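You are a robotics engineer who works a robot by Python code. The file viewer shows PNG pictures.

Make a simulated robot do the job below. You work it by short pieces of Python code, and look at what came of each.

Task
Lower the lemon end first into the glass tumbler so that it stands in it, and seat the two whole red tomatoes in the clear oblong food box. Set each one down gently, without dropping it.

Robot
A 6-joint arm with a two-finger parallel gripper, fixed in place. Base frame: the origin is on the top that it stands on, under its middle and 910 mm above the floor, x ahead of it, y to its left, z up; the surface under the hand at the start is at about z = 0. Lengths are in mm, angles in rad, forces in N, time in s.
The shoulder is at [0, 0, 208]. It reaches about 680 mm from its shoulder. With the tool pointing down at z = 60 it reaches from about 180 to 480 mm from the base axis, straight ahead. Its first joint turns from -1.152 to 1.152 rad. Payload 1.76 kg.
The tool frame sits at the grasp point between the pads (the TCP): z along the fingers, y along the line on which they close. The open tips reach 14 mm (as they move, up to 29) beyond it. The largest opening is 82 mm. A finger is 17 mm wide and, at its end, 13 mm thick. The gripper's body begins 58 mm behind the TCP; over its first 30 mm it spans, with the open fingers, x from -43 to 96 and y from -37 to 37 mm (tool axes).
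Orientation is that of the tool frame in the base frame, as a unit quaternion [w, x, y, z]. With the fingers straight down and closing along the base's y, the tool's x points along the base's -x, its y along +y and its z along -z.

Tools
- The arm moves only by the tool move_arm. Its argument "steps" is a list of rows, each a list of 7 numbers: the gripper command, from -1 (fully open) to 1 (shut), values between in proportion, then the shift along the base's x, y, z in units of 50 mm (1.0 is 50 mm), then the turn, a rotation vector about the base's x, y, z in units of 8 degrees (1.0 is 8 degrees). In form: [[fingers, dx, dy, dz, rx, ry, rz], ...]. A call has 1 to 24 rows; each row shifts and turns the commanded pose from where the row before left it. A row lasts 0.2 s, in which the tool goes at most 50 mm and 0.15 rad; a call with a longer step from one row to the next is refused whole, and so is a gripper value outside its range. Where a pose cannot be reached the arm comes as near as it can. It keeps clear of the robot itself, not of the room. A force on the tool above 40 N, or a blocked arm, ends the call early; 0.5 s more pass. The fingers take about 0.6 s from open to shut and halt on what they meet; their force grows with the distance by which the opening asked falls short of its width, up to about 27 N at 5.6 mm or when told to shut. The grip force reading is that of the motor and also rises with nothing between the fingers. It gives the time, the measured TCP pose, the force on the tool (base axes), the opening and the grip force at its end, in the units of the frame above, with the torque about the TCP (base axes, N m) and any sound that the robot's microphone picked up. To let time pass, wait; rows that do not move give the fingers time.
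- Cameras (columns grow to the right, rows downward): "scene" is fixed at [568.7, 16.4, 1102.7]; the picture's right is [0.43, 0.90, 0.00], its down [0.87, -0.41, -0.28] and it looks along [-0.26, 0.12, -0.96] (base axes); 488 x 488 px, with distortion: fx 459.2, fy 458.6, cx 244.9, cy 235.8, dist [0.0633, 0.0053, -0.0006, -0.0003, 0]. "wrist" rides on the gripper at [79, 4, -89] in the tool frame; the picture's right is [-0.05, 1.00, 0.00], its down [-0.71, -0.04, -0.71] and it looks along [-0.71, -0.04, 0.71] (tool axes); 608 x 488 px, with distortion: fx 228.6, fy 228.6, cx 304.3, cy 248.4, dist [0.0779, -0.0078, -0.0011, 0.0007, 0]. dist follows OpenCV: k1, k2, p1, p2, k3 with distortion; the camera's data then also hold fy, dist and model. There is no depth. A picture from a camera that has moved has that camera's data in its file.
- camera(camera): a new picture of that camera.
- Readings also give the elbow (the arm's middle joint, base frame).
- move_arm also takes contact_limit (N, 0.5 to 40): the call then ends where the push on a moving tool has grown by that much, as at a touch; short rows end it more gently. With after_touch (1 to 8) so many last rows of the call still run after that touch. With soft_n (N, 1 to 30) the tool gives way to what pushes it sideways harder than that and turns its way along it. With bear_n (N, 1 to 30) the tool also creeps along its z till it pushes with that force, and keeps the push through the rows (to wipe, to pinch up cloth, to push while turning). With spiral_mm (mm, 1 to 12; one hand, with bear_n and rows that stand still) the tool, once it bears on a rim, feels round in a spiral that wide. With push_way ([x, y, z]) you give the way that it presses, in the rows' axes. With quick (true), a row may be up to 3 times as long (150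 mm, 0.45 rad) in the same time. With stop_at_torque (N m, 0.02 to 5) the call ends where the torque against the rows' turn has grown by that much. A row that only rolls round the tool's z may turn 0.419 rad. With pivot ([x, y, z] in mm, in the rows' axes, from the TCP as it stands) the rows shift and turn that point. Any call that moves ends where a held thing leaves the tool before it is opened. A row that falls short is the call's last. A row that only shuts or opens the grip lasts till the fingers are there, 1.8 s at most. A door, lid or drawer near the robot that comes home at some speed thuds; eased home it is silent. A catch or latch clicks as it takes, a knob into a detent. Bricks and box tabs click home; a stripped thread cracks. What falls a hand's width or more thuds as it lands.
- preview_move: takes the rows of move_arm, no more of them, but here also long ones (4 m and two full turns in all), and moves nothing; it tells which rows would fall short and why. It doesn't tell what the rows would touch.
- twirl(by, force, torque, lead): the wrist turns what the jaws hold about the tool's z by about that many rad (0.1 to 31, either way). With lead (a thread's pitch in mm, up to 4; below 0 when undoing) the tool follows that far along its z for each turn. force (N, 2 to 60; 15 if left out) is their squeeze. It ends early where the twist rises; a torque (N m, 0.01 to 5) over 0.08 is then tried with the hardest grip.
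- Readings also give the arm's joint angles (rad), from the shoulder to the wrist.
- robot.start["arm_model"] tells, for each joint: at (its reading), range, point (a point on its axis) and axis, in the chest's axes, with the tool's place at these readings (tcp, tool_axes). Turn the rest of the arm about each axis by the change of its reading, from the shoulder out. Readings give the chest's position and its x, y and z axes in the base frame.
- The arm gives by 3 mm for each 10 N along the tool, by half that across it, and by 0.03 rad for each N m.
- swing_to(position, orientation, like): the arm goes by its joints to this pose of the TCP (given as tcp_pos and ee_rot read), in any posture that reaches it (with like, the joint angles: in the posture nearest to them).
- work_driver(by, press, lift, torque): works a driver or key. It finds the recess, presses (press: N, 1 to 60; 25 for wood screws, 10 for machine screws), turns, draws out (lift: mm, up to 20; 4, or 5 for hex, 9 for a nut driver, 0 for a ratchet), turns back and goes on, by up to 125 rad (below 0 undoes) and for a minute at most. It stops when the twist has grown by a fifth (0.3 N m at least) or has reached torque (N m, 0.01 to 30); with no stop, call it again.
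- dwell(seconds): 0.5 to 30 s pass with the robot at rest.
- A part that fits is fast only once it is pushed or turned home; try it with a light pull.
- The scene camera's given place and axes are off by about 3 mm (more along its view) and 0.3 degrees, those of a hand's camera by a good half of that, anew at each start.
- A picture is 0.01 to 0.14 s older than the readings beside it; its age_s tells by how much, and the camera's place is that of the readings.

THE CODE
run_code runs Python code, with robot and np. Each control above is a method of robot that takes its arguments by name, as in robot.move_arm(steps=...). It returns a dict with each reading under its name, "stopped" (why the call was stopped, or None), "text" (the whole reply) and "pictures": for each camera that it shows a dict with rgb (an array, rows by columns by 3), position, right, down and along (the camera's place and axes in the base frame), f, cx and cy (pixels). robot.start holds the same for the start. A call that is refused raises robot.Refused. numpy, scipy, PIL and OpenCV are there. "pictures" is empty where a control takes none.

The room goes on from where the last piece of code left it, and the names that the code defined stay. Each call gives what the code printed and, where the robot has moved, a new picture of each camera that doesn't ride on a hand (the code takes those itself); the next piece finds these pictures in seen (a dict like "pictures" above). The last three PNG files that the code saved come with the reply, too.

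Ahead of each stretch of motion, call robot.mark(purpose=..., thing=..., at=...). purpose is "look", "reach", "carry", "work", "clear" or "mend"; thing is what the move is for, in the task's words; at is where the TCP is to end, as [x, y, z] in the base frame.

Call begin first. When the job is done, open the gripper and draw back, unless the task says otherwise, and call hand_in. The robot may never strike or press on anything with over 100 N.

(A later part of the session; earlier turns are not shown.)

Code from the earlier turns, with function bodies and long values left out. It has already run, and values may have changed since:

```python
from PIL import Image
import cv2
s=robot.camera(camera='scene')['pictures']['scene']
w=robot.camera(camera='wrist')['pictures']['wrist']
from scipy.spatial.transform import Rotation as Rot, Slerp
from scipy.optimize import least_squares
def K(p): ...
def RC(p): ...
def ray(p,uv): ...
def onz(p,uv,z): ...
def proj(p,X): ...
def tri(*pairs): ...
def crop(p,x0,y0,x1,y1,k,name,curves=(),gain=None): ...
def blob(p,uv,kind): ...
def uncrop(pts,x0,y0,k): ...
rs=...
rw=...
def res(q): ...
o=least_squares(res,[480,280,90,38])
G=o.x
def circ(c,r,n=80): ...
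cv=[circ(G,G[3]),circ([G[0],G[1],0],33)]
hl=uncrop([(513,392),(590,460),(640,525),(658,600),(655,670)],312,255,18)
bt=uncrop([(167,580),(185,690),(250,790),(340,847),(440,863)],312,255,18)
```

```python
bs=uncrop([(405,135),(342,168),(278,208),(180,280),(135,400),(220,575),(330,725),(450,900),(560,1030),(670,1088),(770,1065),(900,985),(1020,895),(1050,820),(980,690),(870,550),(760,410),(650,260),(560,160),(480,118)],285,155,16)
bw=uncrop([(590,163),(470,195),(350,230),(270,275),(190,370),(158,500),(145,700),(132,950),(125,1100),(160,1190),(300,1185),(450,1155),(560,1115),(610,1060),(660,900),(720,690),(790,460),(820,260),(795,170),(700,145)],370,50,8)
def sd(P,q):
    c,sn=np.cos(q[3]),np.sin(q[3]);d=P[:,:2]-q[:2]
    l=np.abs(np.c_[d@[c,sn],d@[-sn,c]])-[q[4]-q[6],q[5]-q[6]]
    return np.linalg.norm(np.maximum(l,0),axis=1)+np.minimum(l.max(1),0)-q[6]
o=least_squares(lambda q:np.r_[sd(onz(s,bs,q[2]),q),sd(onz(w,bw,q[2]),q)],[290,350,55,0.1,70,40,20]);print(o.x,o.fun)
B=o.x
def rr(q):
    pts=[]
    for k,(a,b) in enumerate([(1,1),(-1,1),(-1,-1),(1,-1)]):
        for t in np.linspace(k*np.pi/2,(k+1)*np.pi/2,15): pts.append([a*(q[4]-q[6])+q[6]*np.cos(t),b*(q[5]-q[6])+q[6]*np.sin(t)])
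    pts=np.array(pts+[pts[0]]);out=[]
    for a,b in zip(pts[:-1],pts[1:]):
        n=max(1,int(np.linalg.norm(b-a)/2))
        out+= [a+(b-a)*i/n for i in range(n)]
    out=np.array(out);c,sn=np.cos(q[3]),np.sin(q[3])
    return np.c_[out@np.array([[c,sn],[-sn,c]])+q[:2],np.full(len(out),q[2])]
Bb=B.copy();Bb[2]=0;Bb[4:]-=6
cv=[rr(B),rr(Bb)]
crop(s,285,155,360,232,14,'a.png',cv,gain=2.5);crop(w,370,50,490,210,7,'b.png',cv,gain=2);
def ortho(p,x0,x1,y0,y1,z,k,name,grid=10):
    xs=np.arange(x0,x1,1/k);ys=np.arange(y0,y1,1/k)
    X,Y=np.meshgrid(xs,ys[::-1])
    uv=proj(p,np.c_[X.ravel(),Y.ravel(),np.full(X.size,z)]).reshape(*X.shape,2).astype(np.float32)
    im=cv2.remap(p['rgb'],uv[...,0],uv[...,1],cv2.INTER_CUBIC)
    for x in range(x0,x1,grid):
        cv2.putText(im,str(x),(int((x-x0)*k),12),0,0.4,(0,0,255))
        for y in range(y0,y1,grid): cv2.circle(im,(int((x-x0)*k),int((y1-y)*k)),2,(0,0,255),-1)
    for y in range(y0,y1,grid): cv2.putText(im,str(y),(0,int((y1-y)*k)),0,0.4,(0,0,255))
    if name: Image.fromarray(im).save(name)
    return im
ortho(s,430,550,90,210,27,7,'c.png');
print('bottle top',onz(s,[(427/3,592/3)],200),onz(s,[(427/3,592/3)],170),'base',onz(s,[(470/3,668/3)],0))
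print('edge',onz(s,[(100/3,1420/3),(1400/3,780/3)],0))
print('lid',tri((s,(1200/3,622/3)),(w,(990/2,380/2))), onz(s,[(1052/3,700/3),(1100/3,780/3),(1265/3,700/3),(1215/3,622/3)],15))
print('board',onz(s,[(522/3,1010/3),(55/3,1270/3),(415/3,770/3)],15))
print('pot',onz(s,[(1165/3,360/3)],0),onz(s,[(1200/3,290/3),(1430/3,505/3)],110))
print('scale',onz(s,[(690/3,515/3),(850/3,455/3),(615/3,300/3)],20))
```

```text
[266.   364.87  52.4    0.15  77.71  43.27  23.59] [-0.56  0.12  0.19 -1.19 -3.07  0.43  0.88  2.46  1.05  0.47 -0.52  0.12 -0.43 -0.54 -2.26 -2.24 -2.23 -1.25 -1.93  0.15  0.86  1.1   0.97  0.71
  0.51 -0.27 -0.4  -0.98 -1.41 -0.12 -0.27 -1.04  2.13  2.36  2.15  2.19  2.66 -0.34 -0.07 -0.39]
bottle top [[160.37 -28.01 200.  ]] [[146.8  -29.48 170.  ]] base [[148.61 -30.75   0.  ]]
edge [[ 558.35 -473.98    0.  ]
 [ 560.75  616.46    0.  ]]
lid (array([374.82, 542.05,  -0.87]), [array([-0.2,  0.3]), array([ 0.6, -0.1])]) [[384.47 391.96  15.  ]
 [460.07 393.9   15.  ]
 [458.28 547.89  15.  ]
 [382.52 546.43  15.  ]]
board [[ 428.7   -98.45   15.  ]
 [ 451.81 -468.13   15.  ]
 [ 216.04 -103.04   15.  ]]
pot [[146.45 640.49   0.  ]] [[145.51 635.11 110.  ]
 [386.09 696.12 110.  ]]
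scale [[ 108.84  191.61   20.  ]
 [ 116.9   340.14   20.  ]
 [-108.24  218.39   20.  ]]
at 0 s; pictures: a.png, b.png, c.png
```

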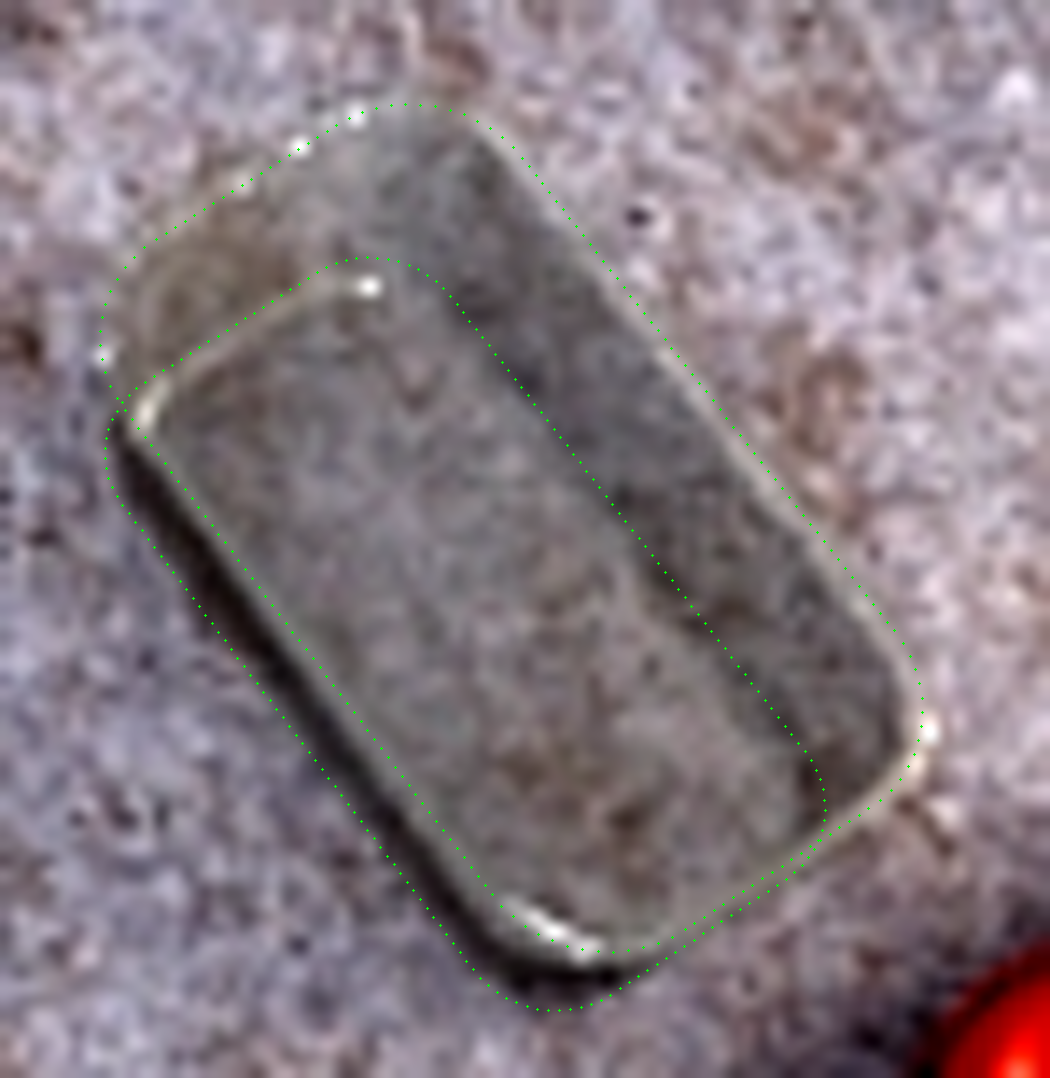

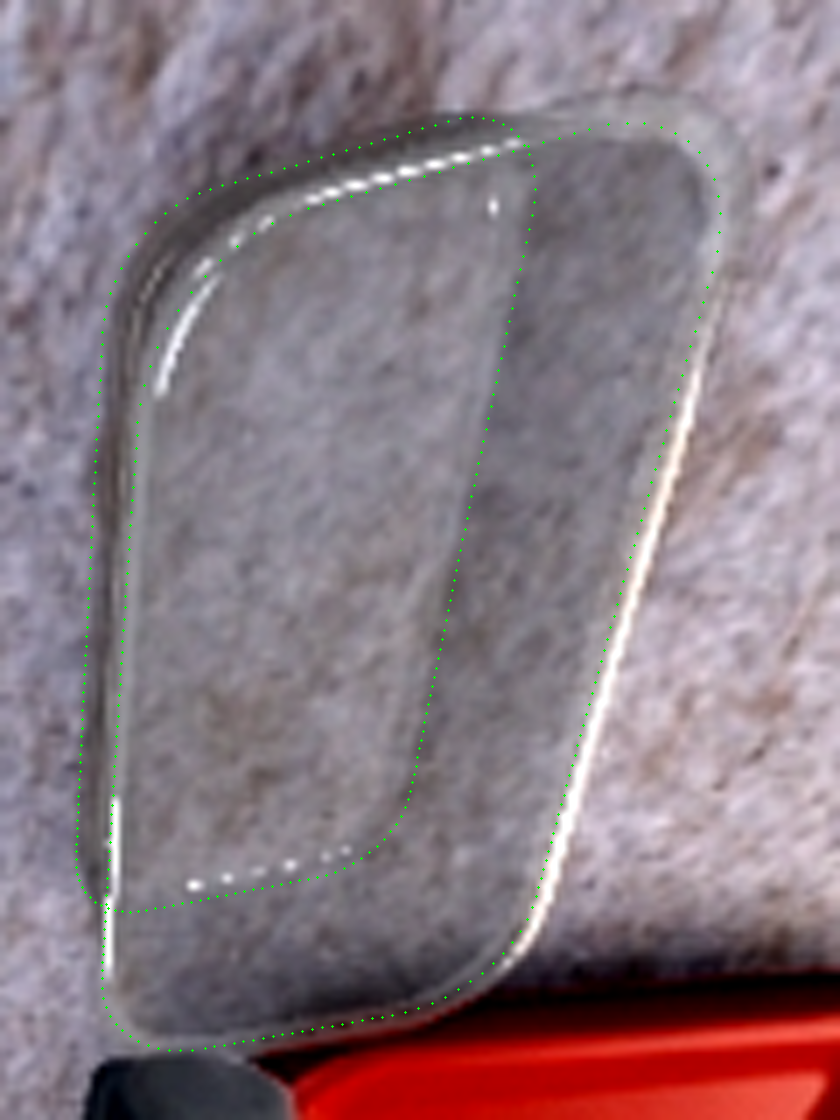

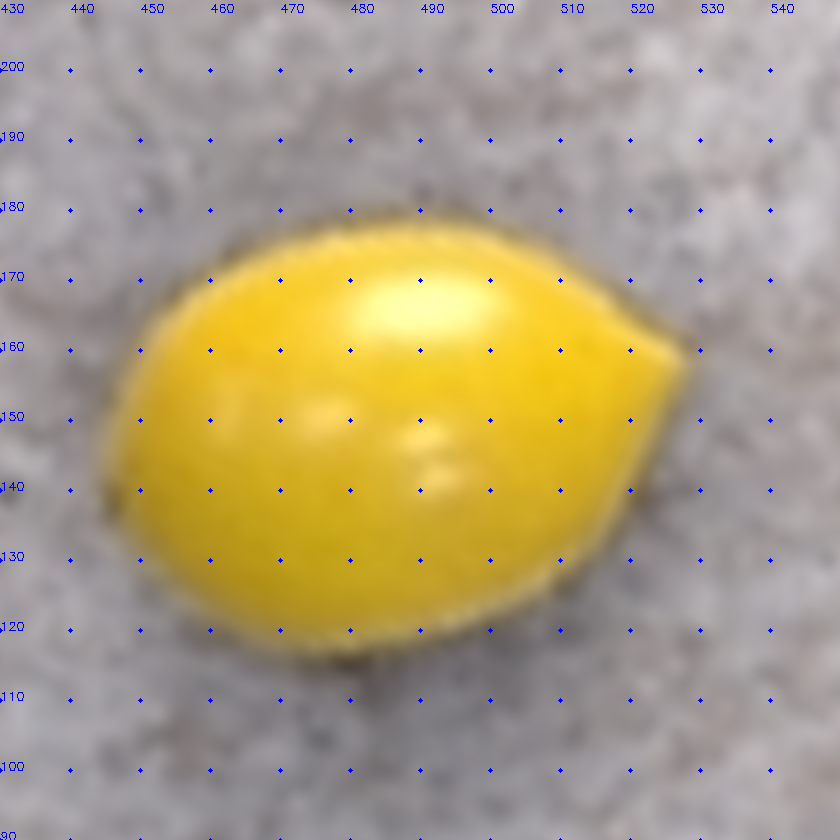

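```python
AM=robot.start['arm_model'];CH=np.array(robot.start['chest position'])
q0=np.array(AM['at']);RNG=np.array(AM['range'])
def fk(q,pts=False):
    R=np.eye(3);t=np.zeros(3);P=[]
    for i in range(7):
        a=np.array(AM['axis'][i]);p=np.array(AM['point'][i]);P.append(R@p+t+CH)
        if np.linalg.norm(a)<.5: continue
        Ri=Rot.from_rotvec(a/np.linalg.norm(a)*(q[i]-q0[i])).as_matrix()
        t=t+R@(p-Ri@p);R=R@Ri
    out=(R@np.array(AM['tcp'])+t+CH,R@np.array(AM['tool_axes']).T)
    return out+(np.array(P),) if pts else out
IDX=[0,1,3,4,5,6]
def ik(p,R,qi,lim=False):
    def f(x):
        q=np.zeros(7);q[IDX]=x;pp,RR=fk(q)
        return np.r_[pp-p,200*Rot.from_matrix(RR@R.T).as_rotvec()]
    lo=RNG[IDX,0].copy();hi=RNG[IDX,1].copy()
    if not lim: lo[5]=-4;hi[5]=4
    o=least_squares(f,np.clip(np.array(qi)[IDX],lo+1e-3,hi-1e-3),bounds=(lo,hi));q=np.zeros(7);q[IDX]=o.x
    return q,np.linalg.norm(o.fun)
D=np.radians
def Rz(a): return Rot.from_euler('z',a,degrees=True).as_matrix()
def Ry(a): return Rot.from_euler('y',a,degrees=True).as_matrix()
def Rx(a): return Rot.from_euler('x',a,degrees=True).as_matrix()
R0=np.diag([-1.,1,-1])
def ori(az,tilt,roll=0,bank=0): return Rz(az)@Rx(bank)@Ry(-tilt)@R0@Rz(roll)
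for bank in(-12,-8,0,8,12):
  for sg in(1,-1):
    R=ori(13,62,180,bank);p=np.array([461,143,28])-26*R[:,2]+8*R[:,0]
    print(bank,p,*ik(p,R,[-.3,.8,0,1.4,0,0,3*sg]))
for t in (24,26,28,30):
    R=ori(31,t);p=np.array([490,295,77])-26*R[:,2]
    print(t,p,*ik(p,R,[-.5,.8,0,1.,0,0,0]),*ik(p+[0,0,100],R,[-.5,.8,0,1.,0,0,0]))
crop(w,140,190,260,350,8,'a.png');crop(w,365,190,485,350,8,'b.png');
cs=blob(s,(281,312),'y');P=onz(s,cs,28)[:,:2]-[484.5,148]
L=P@Rz(13)[:2,:2]
for x in range(-40,46,4):
    m=np.abs(L[:,0]-x)<.6
    if m.any(): a=L[m,1];print(x,round(a[a>0].mean()-a[a<0].mean(),1) if (a>0).any() and (a<0).any() else None, round((a.max()+a.min())/2,1))
crop(w,260,228,304,272,20,'c.png');
```

```text
-12 [441.39 142.58  46.85] [-0.5   0.78  0.    1.97  0.42 -0.63  3.35] 2.1824219061613625e-13
-12 [441.39 142.58  46.85] [-0.5   0.78  0.    1.97  0.42 -0.63 -2.94] 3.9121313988715136e-13
-8 [441.69 141.29  47.08] [-0.46  0.77  0.    1.99  0.34 -0.65  3.34] 1.815977039502199e-13
-8 [441.69 141.29  47.08] [-0.46  0.77  0.    1.99  0.34 -0.65 -2.94] 1.4291177048559946e-13
0 [442.29 138.68  47.27] [-0.38  0.75  0.    2.01  0.17 -0.68  3.32] 3.4177306717300275e-13
0 [442.29 138.68  47.27] [-0.38  0.75  0.    2.01  0.17 -0.68 -2.96] 1.7294569939037856e-11
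8 [442.89 136.07  47.08] [-0.29  0.75  0.    2.01 -0.01 -0.71  3.29] 2.837468176673055e-13
8 [442.89 136.07  47.08] [-0.29  0.75  0.    2.01 -0.01 -0.71 -2.99] 1.2905077368596475e-12
12 [443.19 134.78  46.85] [-0.25  0.75  0.    2.01 -0.1  -0.71  3.27] 2.3884038224871476e-13
12 [443.19 134.78  46.85] [-0.25  0.75  0.    2.01 -0.1  -0.71 -3.01] 1.650123103200633e-11
24 [480.94 289.55 100.75] [-0.54  1.32  0.    0.21  0.    1.19 -0.  ] 3.264907780158044 [-0.54  1.13  0.    0.21  0.    1.32 -0.  ] 20.648856570153864
26 [480.23 289.13 100.37] [-0.54  1.21  0.    0.43  0.    1.05  0.  ] 1.756917215947339e-13 [-0.54  1.13  0.    0.21  0.    1.3  -0.  ] 15.164011813816224
28 [479.54 288.71  99.96] [-0.54  1.11  0.    0.62  0.    0.92  0.  ] 1.8134324539358447e-13 [-0.54  1.13  0.    0.21  0.    1.28 -0.  ] 9.688425098573383
30 [478.86 288.3   99.52] [-0.54  1.05  0.    0.74  0.    0.82  0.  ] 3.444307022398024e-13 [-0.54  1.13  0.    0.21  0.    1.27 -0.  ] 4.223782847571936
-36 16.3 0.2
-32 29.8 0.0
-28 39.7 0.3
-24 46.3 0.3
-20 50.4 0.3
-16 53.9 0.2
-12 55.3 0.4
-8 56.3 -0.0
-4 56.7 0.2
0 56.4 0.2
4 56.0 0.4
8 55.1 0.5
12 53.5 0.3
16 51.4 0.1
20 48.5 -0.3
24 44.7 0.1
28 38.4 -0.3
32 31.2 -0.5
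36 21.4 -0.3
40 12.2 0.5
at 0 s; pictures: a.png, b.png, c.png
```

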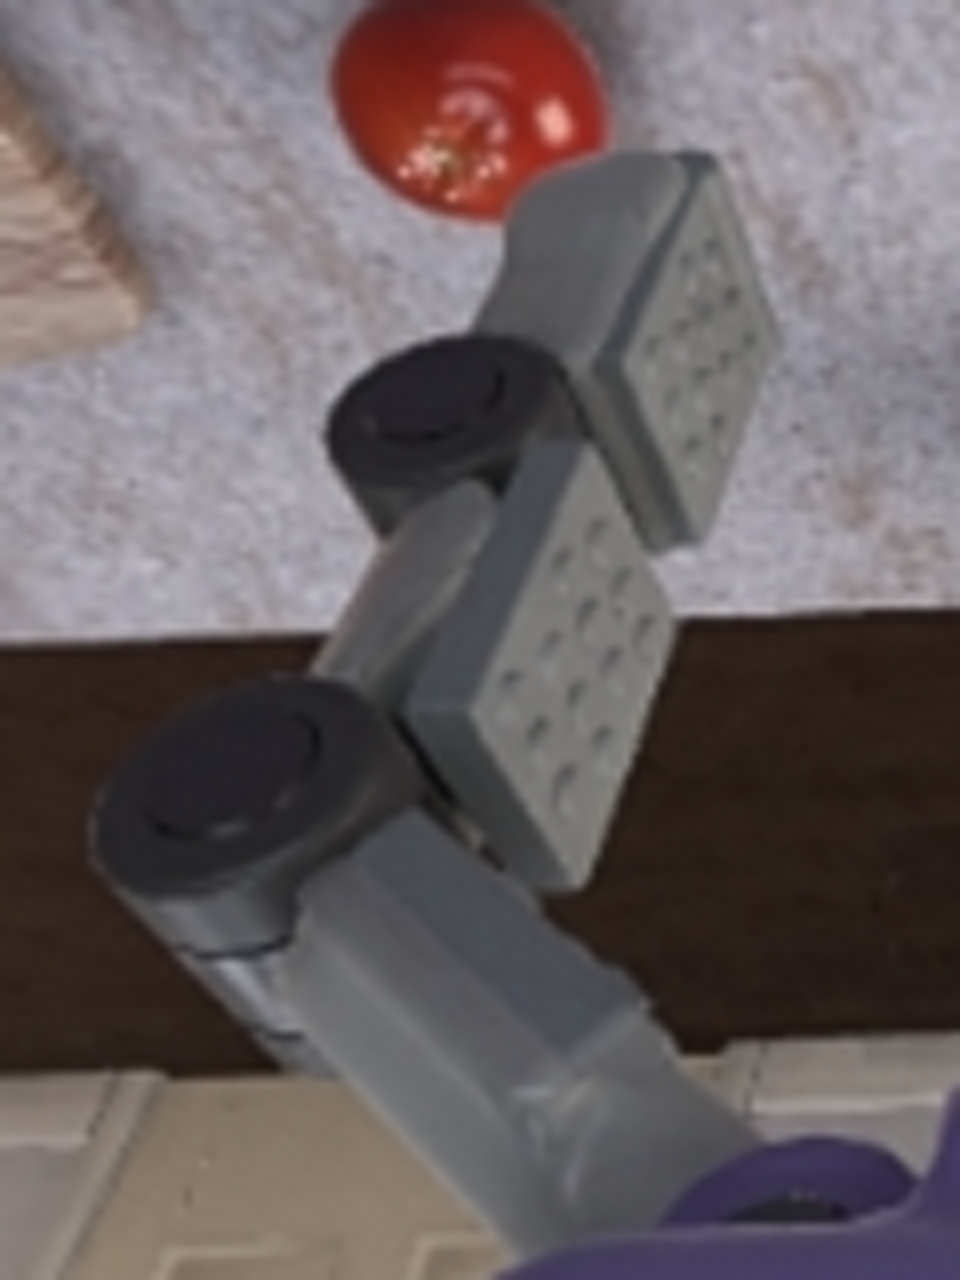

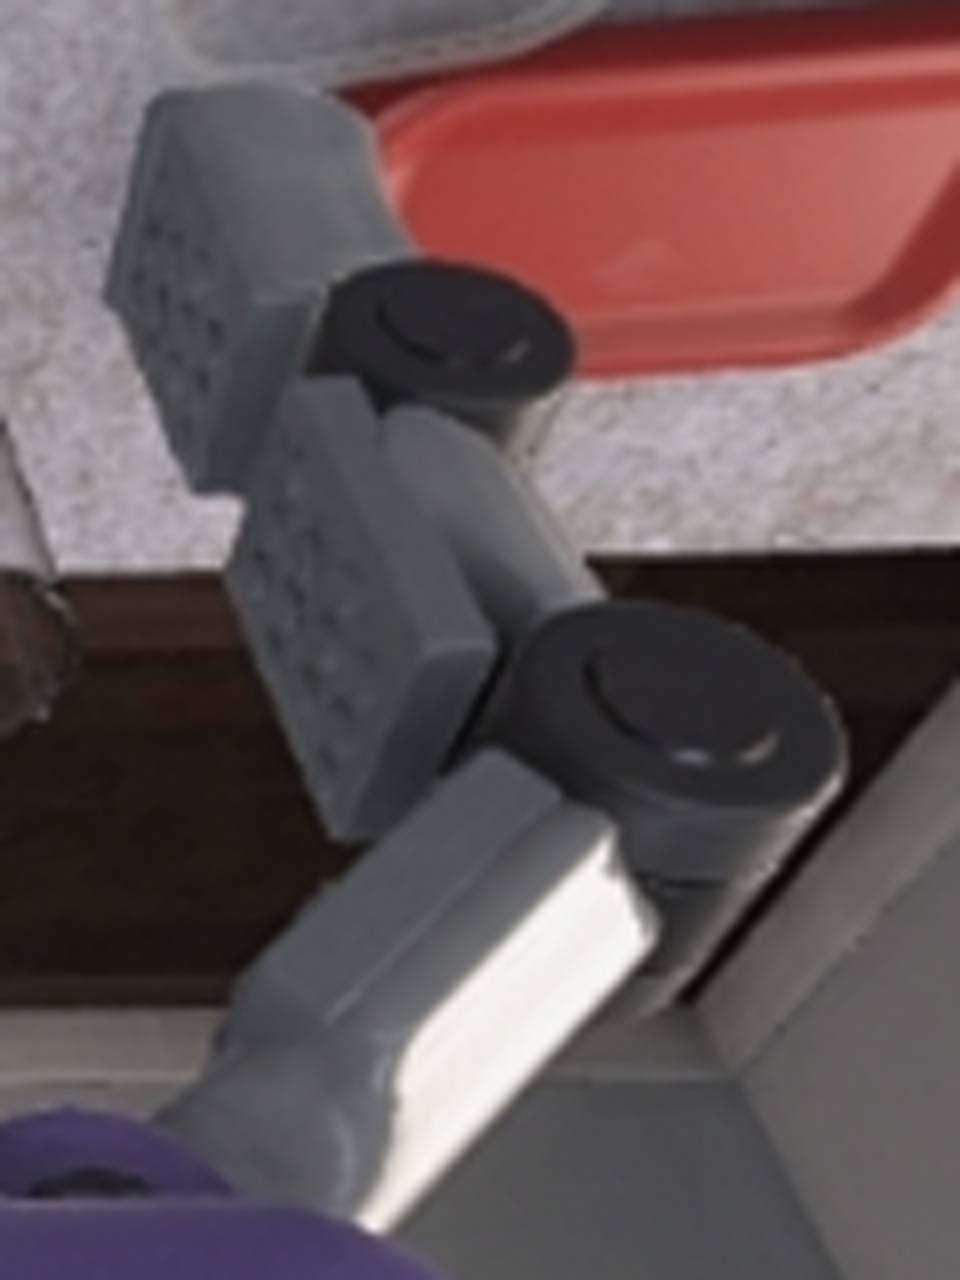

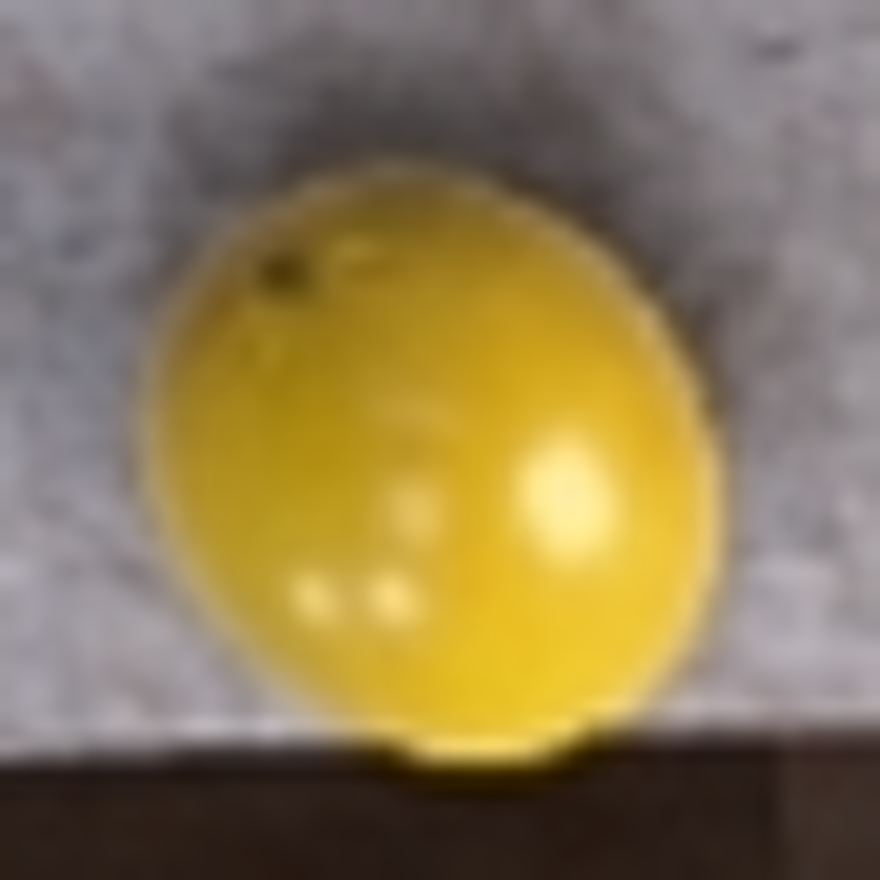

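```python
def Rq(q): return Rot.from_quat([q[1],q[2],q[3],q[0]]).as_matrix()
def intool(p,r):
    R=Rq(r['ee_rot']);t=np.array(r['tcp_pos']);o=dict(p)
    o['position']=R.T@(p['position']-t)
    for k in('right','down','along'):o[k]=R.T@p[k]
    return o
wt=intool(w,robot.start);print(wt['position'],RC(wt))
def sideview(wt,x,name,k=8):
    o=dict(wt);M=np.array([[0,1,0],[0,0,1],[1,0,0]])
    for kk in('position','right','down','along'):o[kk]=M@wt[kk]
    return ortho(o,-80,80,-60,70,x,k,name)
sideview(wt,8.5,'a.png')
def ony(p,uv,y):
    d=ray(p,uv);return p['position']+d*((y-p['position'][1])/d[:,1])[:,None]
print(ony(wt,uncrop([(712,158),(782,345),(700,543),(620,358),(588,440),(680,625),(580,888),(468,712)],140,190,8),-40.75))
print(ony(wt,uncrop([(160,95),(105,290),(197,490),(250,300),(297,378),(226,570),(338,838),(425,648)],365,190,8),40.75))
def planecheck(p1,p2,pts,z=0,h=40):
    for x,y in pts:
        ims=[]
        for p in(p1,p2):
            X,Y=np.meshgrid(np.arange(x-h,x+h,.5),np.arange(y-h,y+h,.5))
            uv=proj(p,np.c_[X.ravel(),Y.ravel(),np.full(X.size,z)]).reshape(*X.shape,2).astype(np.float32)
            g=cv2.remap(p['rgb'].astype(np.float32).mean(2),uv[...,0],uv[...,1],cv2.INTER_CUBIC)
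            ims.append(cv2.GaussianBlur(g,(0,0),2)-cv2.GaussianBlur(g,(0,0),12))
        m=cv2.matchTemplate(ims[0],ims[1][24:-24,24:-24],cv2.TM_CCOEFF_NORMED);_,v,_,l=cv2.minMaxLoc(m)
        d=(np.array(l)-24)*.5
        X,e=tri((p1,proj(p1,[x+d[0],y+d[1],z])[0]),(p2,proj(p2,[x,y,z])[0]))
        print((x,y),round(v,2),d,X)
planecheck(s,w,[(400,150),(400,250),(300,200),(250,100),(220,260),(500,215),(270,0),(270,480),(490,-140)])
```

```text
[ 78.88   5.98 -88.63] [[-0.05  1.   -0.  ]
 [-0.7  -0.04 -0.71]
 [-0.71 -0.04  0.71]]
[[  4.3  -40.75  19.02]
 [-13.77 -40.75  19.69]
 [-11.07 -40.75  -3.77]
 [  5.64 -40.75  -3.69]
 [  5.52 -40.75 -10.79]
 [-11.95 -40.75 -10.27]
 [-10.46 -40.75 -30.96]
 [  6.17 -40.75 -31.14]]
[[ 14.79  40.75   4.66]
 [ -1.32  40.75   6.13]
 [  1.35  40.75 -14.97]
 [ 14.92  40.75 -14.38]
 [ 16.    40.75 -21.6 ]
 [  1.27  40.75 -21.01]
 [  2.4   40.75 -38.94]
 [ 16.39  40.75 -38.84]]
(400, 150) 0.95 [ 3.5 -1. ] [402.96 149.38  -3.98]
(400, 250) 0.96 [ 4.  -0.5] [403.4  250.43  -4.62]
(300, 200) 0.95 [ 3.  -0.5] [302.03 200.    -4.2 ]
(250, 100) 0.96 [ 2.5 -1. ] [251.38  99.07  -3.71]
(220, 260) 0.92 [ 2.5 -0.5] [221.16 260.51  -4.61]
(500, 215) 0.91 [ 4.5 -1. ] [504.34 214.88  -4.38]
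(270, 0) 0.96 [ 2.5 -1. ] [271.45  -1.36  -3.03]
(270, 480) 0.93 [3.5 0. ] [272.   482.65  -4.83]
(490, -140) 0.86 [ 3.5 -2.5] [ 493.27 -143.02   -3.32]
at 0 s; pictures: a.png
```

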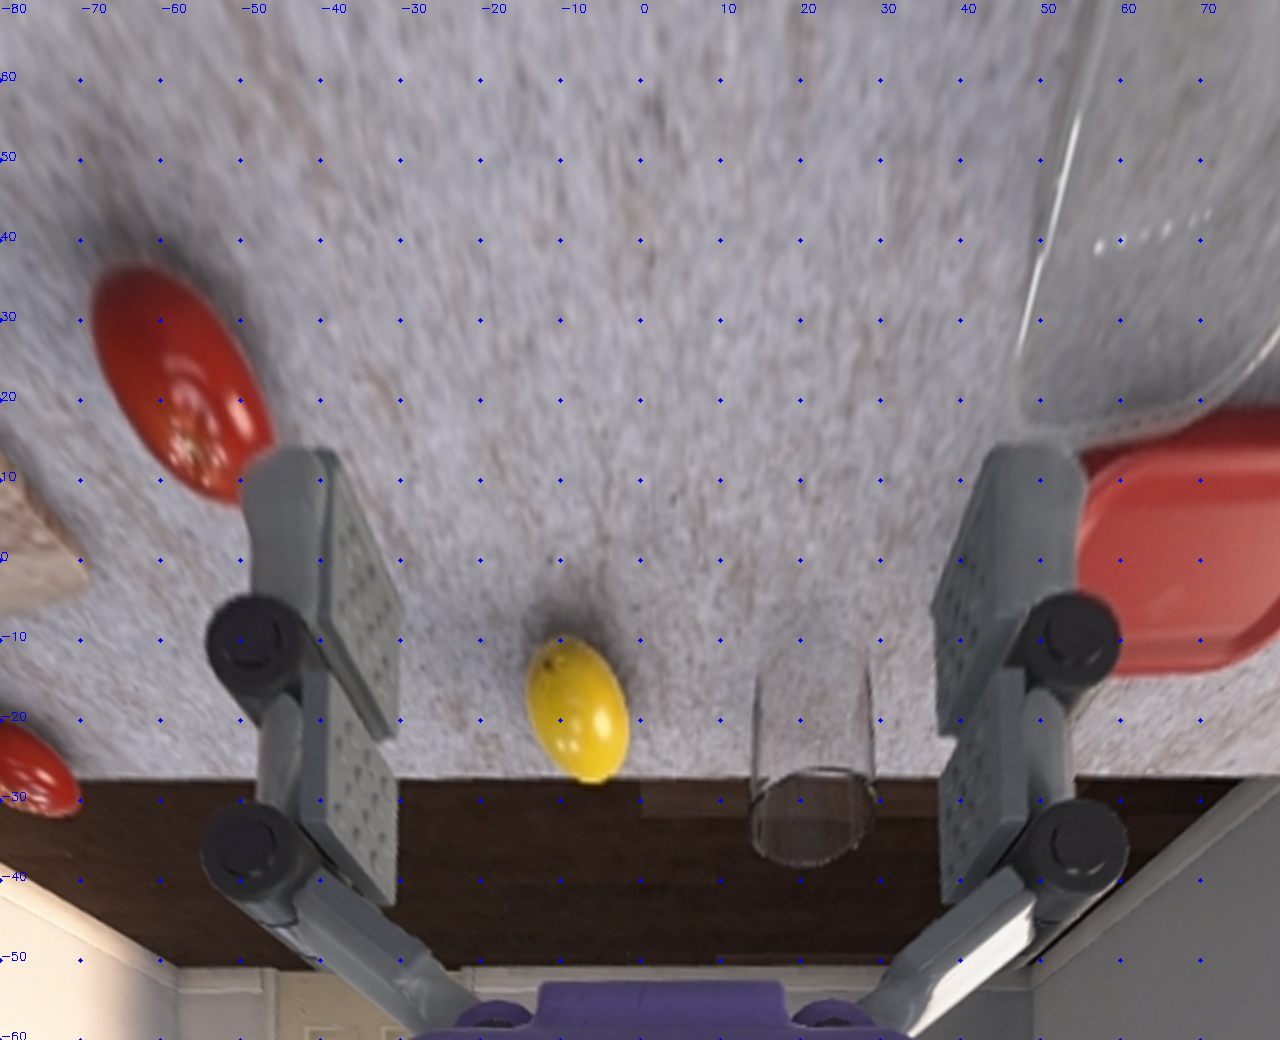

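```python
def gcmd(wd): return float(np.clip(1-2*wd/82,-1,1))
cmd={'p':fk(q0)[0],'R':R0.copy(),'g':-1.0}
def mkrows(poses,st=None):
    st=st or cmd;p,R=st['p'],st['R'];rows=[]
    for pp,RR,g in poses:
        rows.append([float(g),*map(float,(pp-p)/50),*map(float,Rot.from_matrix(RR@R.T).as_rotvec()/D(8))]);p,R=pp,RR
    return rows
def resample(f,vmax=40,wmax=0.145,ein=2,eout=3,N=600):
    us=np.linspace(0,1,N);P=[f(u) for u in us]
    c=np.r_[0,np.cumsum([max(np.linalg.norm(b[0]-a[0])/vmax,Rot.from_matrix(b[1]@a[1].T).magnitude()/wmax,1e-9) for a,b in zip(P[:-1],P[1:])])]
    n=1
    while True:
        wts=np.array([min(1,(i+1)/(ein+1),(n-i)/(eout+1)) for i in range(n)])
        if wts.sum()>=c[-1]:break
        n+=1
    return [f(u) for u in np.interp(np.cumsum(wts)/wts.sum()*c[-1],c,us)]
LOG=[]
def go(poses,**kw):
    global last
    r=robot.move_arm(steps=mkrows(poses),**kw);last=r;LOG.append(r)
    pf,Rf=fk(np.array(r['joint angles']))
    if r['stopped']: cmd.update(p=np.array(r['tcp_pos']),R=Rq(r['ee_rot']),g=poses[-1][2])
    else: cmd.update(p=poses[-1][0],R=poses[-1][1],g=poses[-1][2])
    print(r['text']);print('cmd',cmd['p'],'fk',pf,'rot err',np.degrees(Rot.from_matrix(Rq(r['ee_rot'])@cmd['R'].T).as_rotvec()))
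    return r
def pic(cam,n=6):
    ps=[robot.camera(camera=cam)['pictures'][cam] for i in range(n)]
    o=dict(ps[-1]);o['rgb']=np.mean([p['rgb'] for p in ps],0).round().astype(np.uint8);return o
for az in(20,21,22):
  for tl in (58,62):
    R=ori(az,tl,180);p=np.array([462,143,28])-27*R[:,2]+5*R[:,0]
    print(az,tl,p,*ik(p,R,[-.3,.8,0,1.4,0,-.5,3]))
Rp=ori(21,58,180);pp=np.array([420,132,105.])
qp,e=ik(pp,Rp,[-.3,.6,0,1.9,0,-.5,3]);print(qp,e)
def f(u):
    p,R=fk(q0+(qp-q0)*u);return p,R,-1.0
path=resample(f,ein=1,eout=2)
for p,R,g in path: print(p,R[:,2],p+R@[79,4,-89])
print(len(path),robot.preview_move(steps=mkrows(path))['text'])
for z in(450,550,650):print(onz(s,[(0,130),(320,5),(120,100),(168,82)],z))
```

```text
20 58 [442.97 136.07  46.55] [-0.25  0.72  0.    1.99 -0.1  -0.57  3.04] 1.5894600372744165e-13
20 62 [441.8  135.65  45.09] [-0.25  0.75  0.    2.01 -0.12 -0.7   3.02] 1.9136957106270927e-13
21 58 [443.1  135.74  46.55] [-0.24  0.72  0.    1.98 -0.13 -0.57  3.  ] 1.2928276532483553e-13
21 62 [441.94 135.3   45.09] [-0.23  0.75  0.    2.01 -0.16 -0.69  2.97] 2.0570382668752522e-13
22 58 [443.23 135.42  46.55] [-0.22  0.72  0.    1.98 -0.16 -0.56  2.97] 1.7457856895290273e-13
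22 62 [442.07 134.95  45.09] [-0.21  0.76  0.    2.01 -0.2  -0.69  2.93] 3.437849300599588e-13
[-0.25  0.44  0.    2.13 -0.11 -0.44  3.03] 2.8645896964539654e-13
[217.25 213.91 275.45] [ 0.02  0.02 -1.  ] [137.09 221.51 363.16]
[233.57 218.51 261.78] [ 0.05  0.05 -1.  ] [152.14 233.42 347.37]
[249.56 222.04 248.47] [ 0.09  0.08 -0.99] [168.15 244.06 332.53]
[265.14 224.51 235.55] [ 0.13  0.12 -0.98] [184.96 253.25 318.76]
[280.25 225.95 223.08] [ 0.17  0.15 -0.97] [202.37 260.81 306.13]
[294.83 226.38 211.07] [ 0.21  0.17 -0.96] [220.18 266.57 294.69]
[308.8  225.82 199.58] [ 0.25  0.2  -0.95] [238.17 270.4  284.45]
[322.11 224.3  188.63] [ 0.29  0.22 -0.93] [256.1  272.19 275.39]
[334.73 221.86 178.25] [ 0.33  0.25 -0.91] [273.75 271.86 267.46]
[346.6  218.52 168.46] [ 0.37  0.27 -0.89] [290.88 269.35 260.6 ]
[357.69 214.32 159.3 ] [ 0.41  0.28 -0.87] [307.27 264.65 254.71]
[367.97 209.29 150.78] [ 0.45  0.3  -0.84] [322.69 257.77 249.66]
[377.41 203.45 142.92] [ 0.49  0.31 -0.81] [336.94 248.75 245.33]
[385.99 196.85 135.74] [ 0.53  0.32 -0.78] [349.82 237.69 241.58]
[393.67 189.52 129.24] [ 0.57  0.33 -0.75] [361.16 224.7  238.25]
[400.45 181.49 123.43] [ 0.61  0.33 -0.72] [370.81 209.92 235.19]
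[406.29 172.79 118.32] [ 0.65  0.33 -0.68] [378.64 193.53 232.27]
[411.19 163.45 113.92] [ 0.69  0.33 -0.65] [384.54 175.73 229.32]
[415.12 153.52 110.24] [ 0.72  0.33 -0.61] [388.44 156.75 226.23]
[418.06 143.02 107.26] [ 0.76  0.32 -0.57] [390.28 136.83 222.88]
[419.47 135.73 105.67] [ 0.78  0.31 -0.54] [390.36 123.15 220.44]
[420. 132. 105.] [ 0.79  0.3  -0.53] [390.05 116.22 219.16]
22 every row is in reach
[[  77.08 -172.06  450.  ]
 [  78.32  389.8   450.  ]
 [ 103.43   14.65  450.  ]
 [ 105.02   97.16  450.  ]]
[[ 152.4  -143.18  550.  ]
 [ 153.45  332.59  550.  ]
 [ 174.72   14.92  550.  ]
 [ 176.06   84.79  550.  ]]
[[ 227.72 -114.31  650.  ]
 [ 228.58  275.38  650.  ]
 [ 246.     15.19  650.  ]
 [ 247.1    72.42  650.  ]]
at 0 s; pictures: scene
```

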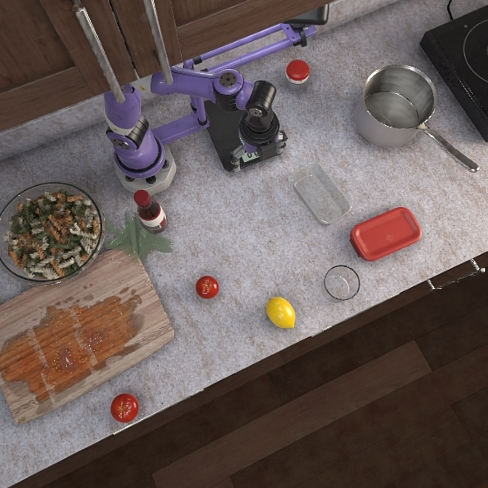

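```python
s0=pic('scene',10);w0=pic('wrist',8);r0=robot.start
Rp=ori(22.5,62,180);pp=np.array([428,130,85.])
qp,e=ik(pp,Rp,[-.3,.6,0,1.9,0,-.5,3]);print(qp,e)
def f(u):
    p,R=fk(q0+(qp-q0)*u*0.78);return p,R,-1.0
path=resample(f,ein=1,eout=1)
robot.mark(purpose='reach',thing='lemon',at=[442,135,45])
r1=go(path)
w1=pic('wrist',8)
Image.fromarray(w1['rgb']).resize((1216,976),Image.LANCZOS).save('w.png')
print(intool(w1,r1)['position'],w1['position'])
```

```text
[-0.19  0.57  0.    2.12 -0.21 -0.61  2.92] 1.3200685153481695e-13
time_s: 3.9
tcp_pos: [414.4, 181.9, 101.9]
ee_rot: [-0.007, 0.786, 0.464, 0.408]
contact_force: [0.0, 0.2, 0.2]
moment: [0.0, -0.01, 0.02]
grip_width: 81.5
gripper_force: 0.1
joint angles: [-0.321, 0.468, 0.0, 1.955, -0.173, -0.108, 2.452]
elbow: [122.2, 42.5, 402.1]
joints allow a turn about the tool's z of: [0.524, -5.411]
chest position: [0.4, 0.3, 207.4]
chest axes: [[1.0, 0.0, 0.0], [0.0, 1.0, 0.0], [0.0, 0.0, 1.0]]
cmd [413.4  182.54 101.51] fk [413.78 182.16 101.42] rot err [0.01 0.17 0.04]
[ 77.23   1.89 -88.85] [377.6 202.1 211.9]
at 4 s; pictures: scene, w.png
```

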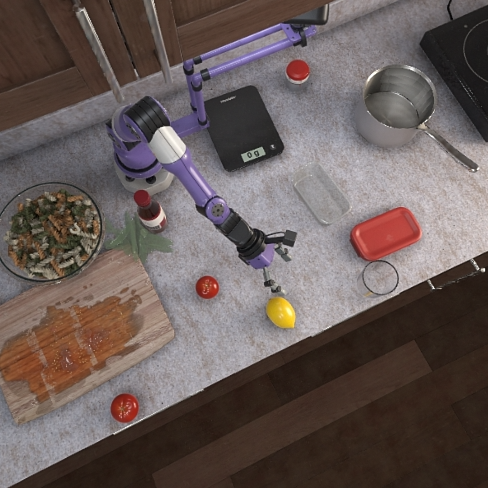

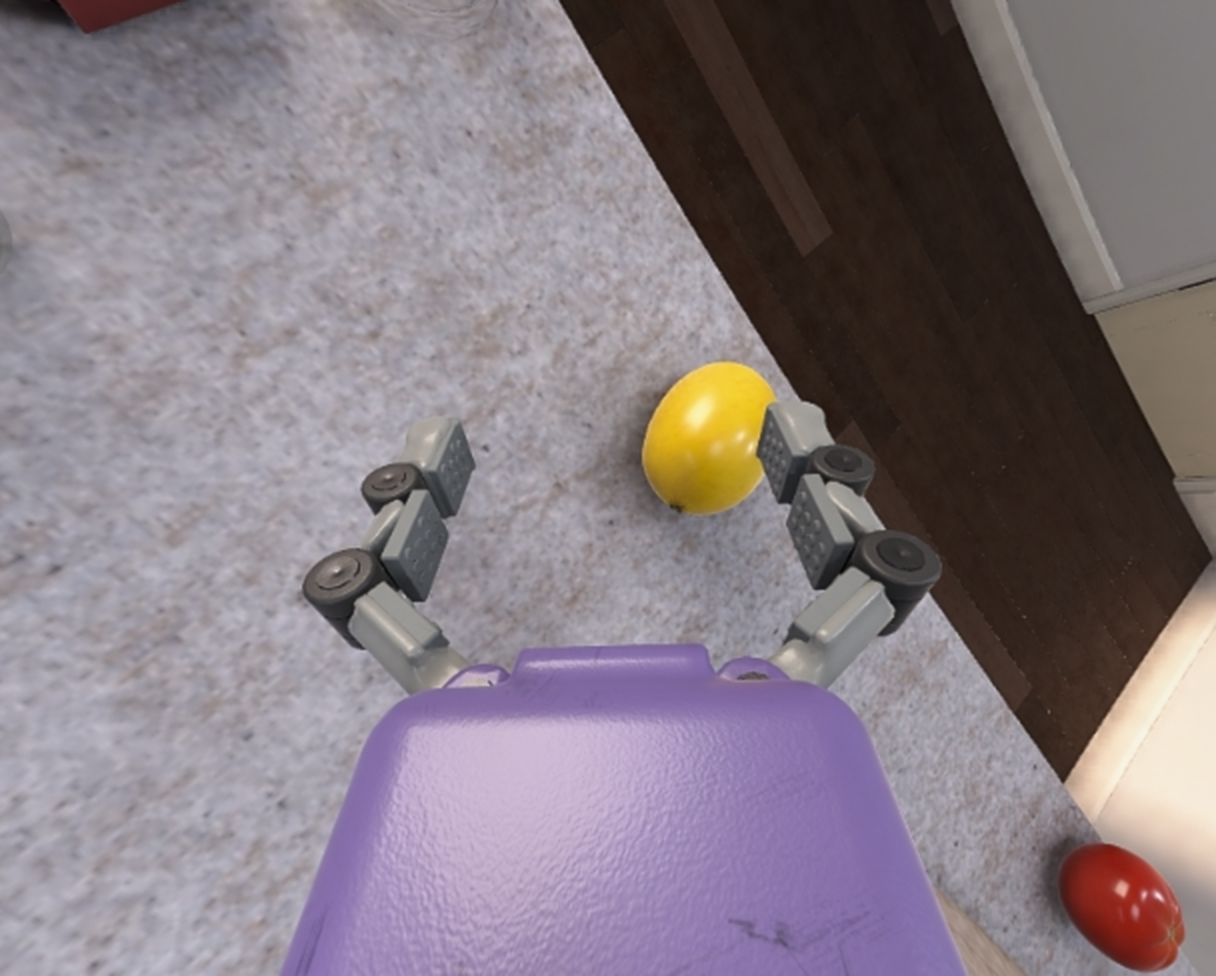

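```python
s1=pic('scene',10)
pts=np.array([[x,y,z] for x in(-9,9) for y in(-58,58) for z in(14,-40)]+[[x,y,z] for x in(-43,96) for y in(-37,37) for z in(-58,-110)])
for p,R,g in path[-8:]:
    X=p+pts@R.T
    dr=np.maximum(np.linalg.norm(X[:,:2]-G[:2],axis=1)-40,0);dz=np.maximum(X[:,2]-91,0)
    print(p,np.hypot(dr,dz).min())
crop(s1,350,247,410,307,18,'a.png',gain=2)
d=np.abs(s1['rgb'].astype(float)-s0['rgb']).clip(0,60)*4
Image.fromarray(d.astype(np.uint8)).resize((976,976)).save('b.png')
crop(w1,160,0,290,50,10,'c.png',gain=2);
```

```text
[358.4  224.64 152.59] 91.00762970927967
[369.49 220.55 142.51] 82.01102067147623
[379.62 215.55 133.23] 75.84097541825508
[388.79 209.67 124.77] 73.57955564144024
[397.01 202.94 117.12] 75.76313572155948
[404.28 195.38 110.27] 82.31054674012113
[410.59 187.02 104.23] 88.69124562844158
[413.4  182.54 101.51] 85.25419098041125
at 4 s; pictures: a.png, b.png, c.png
```

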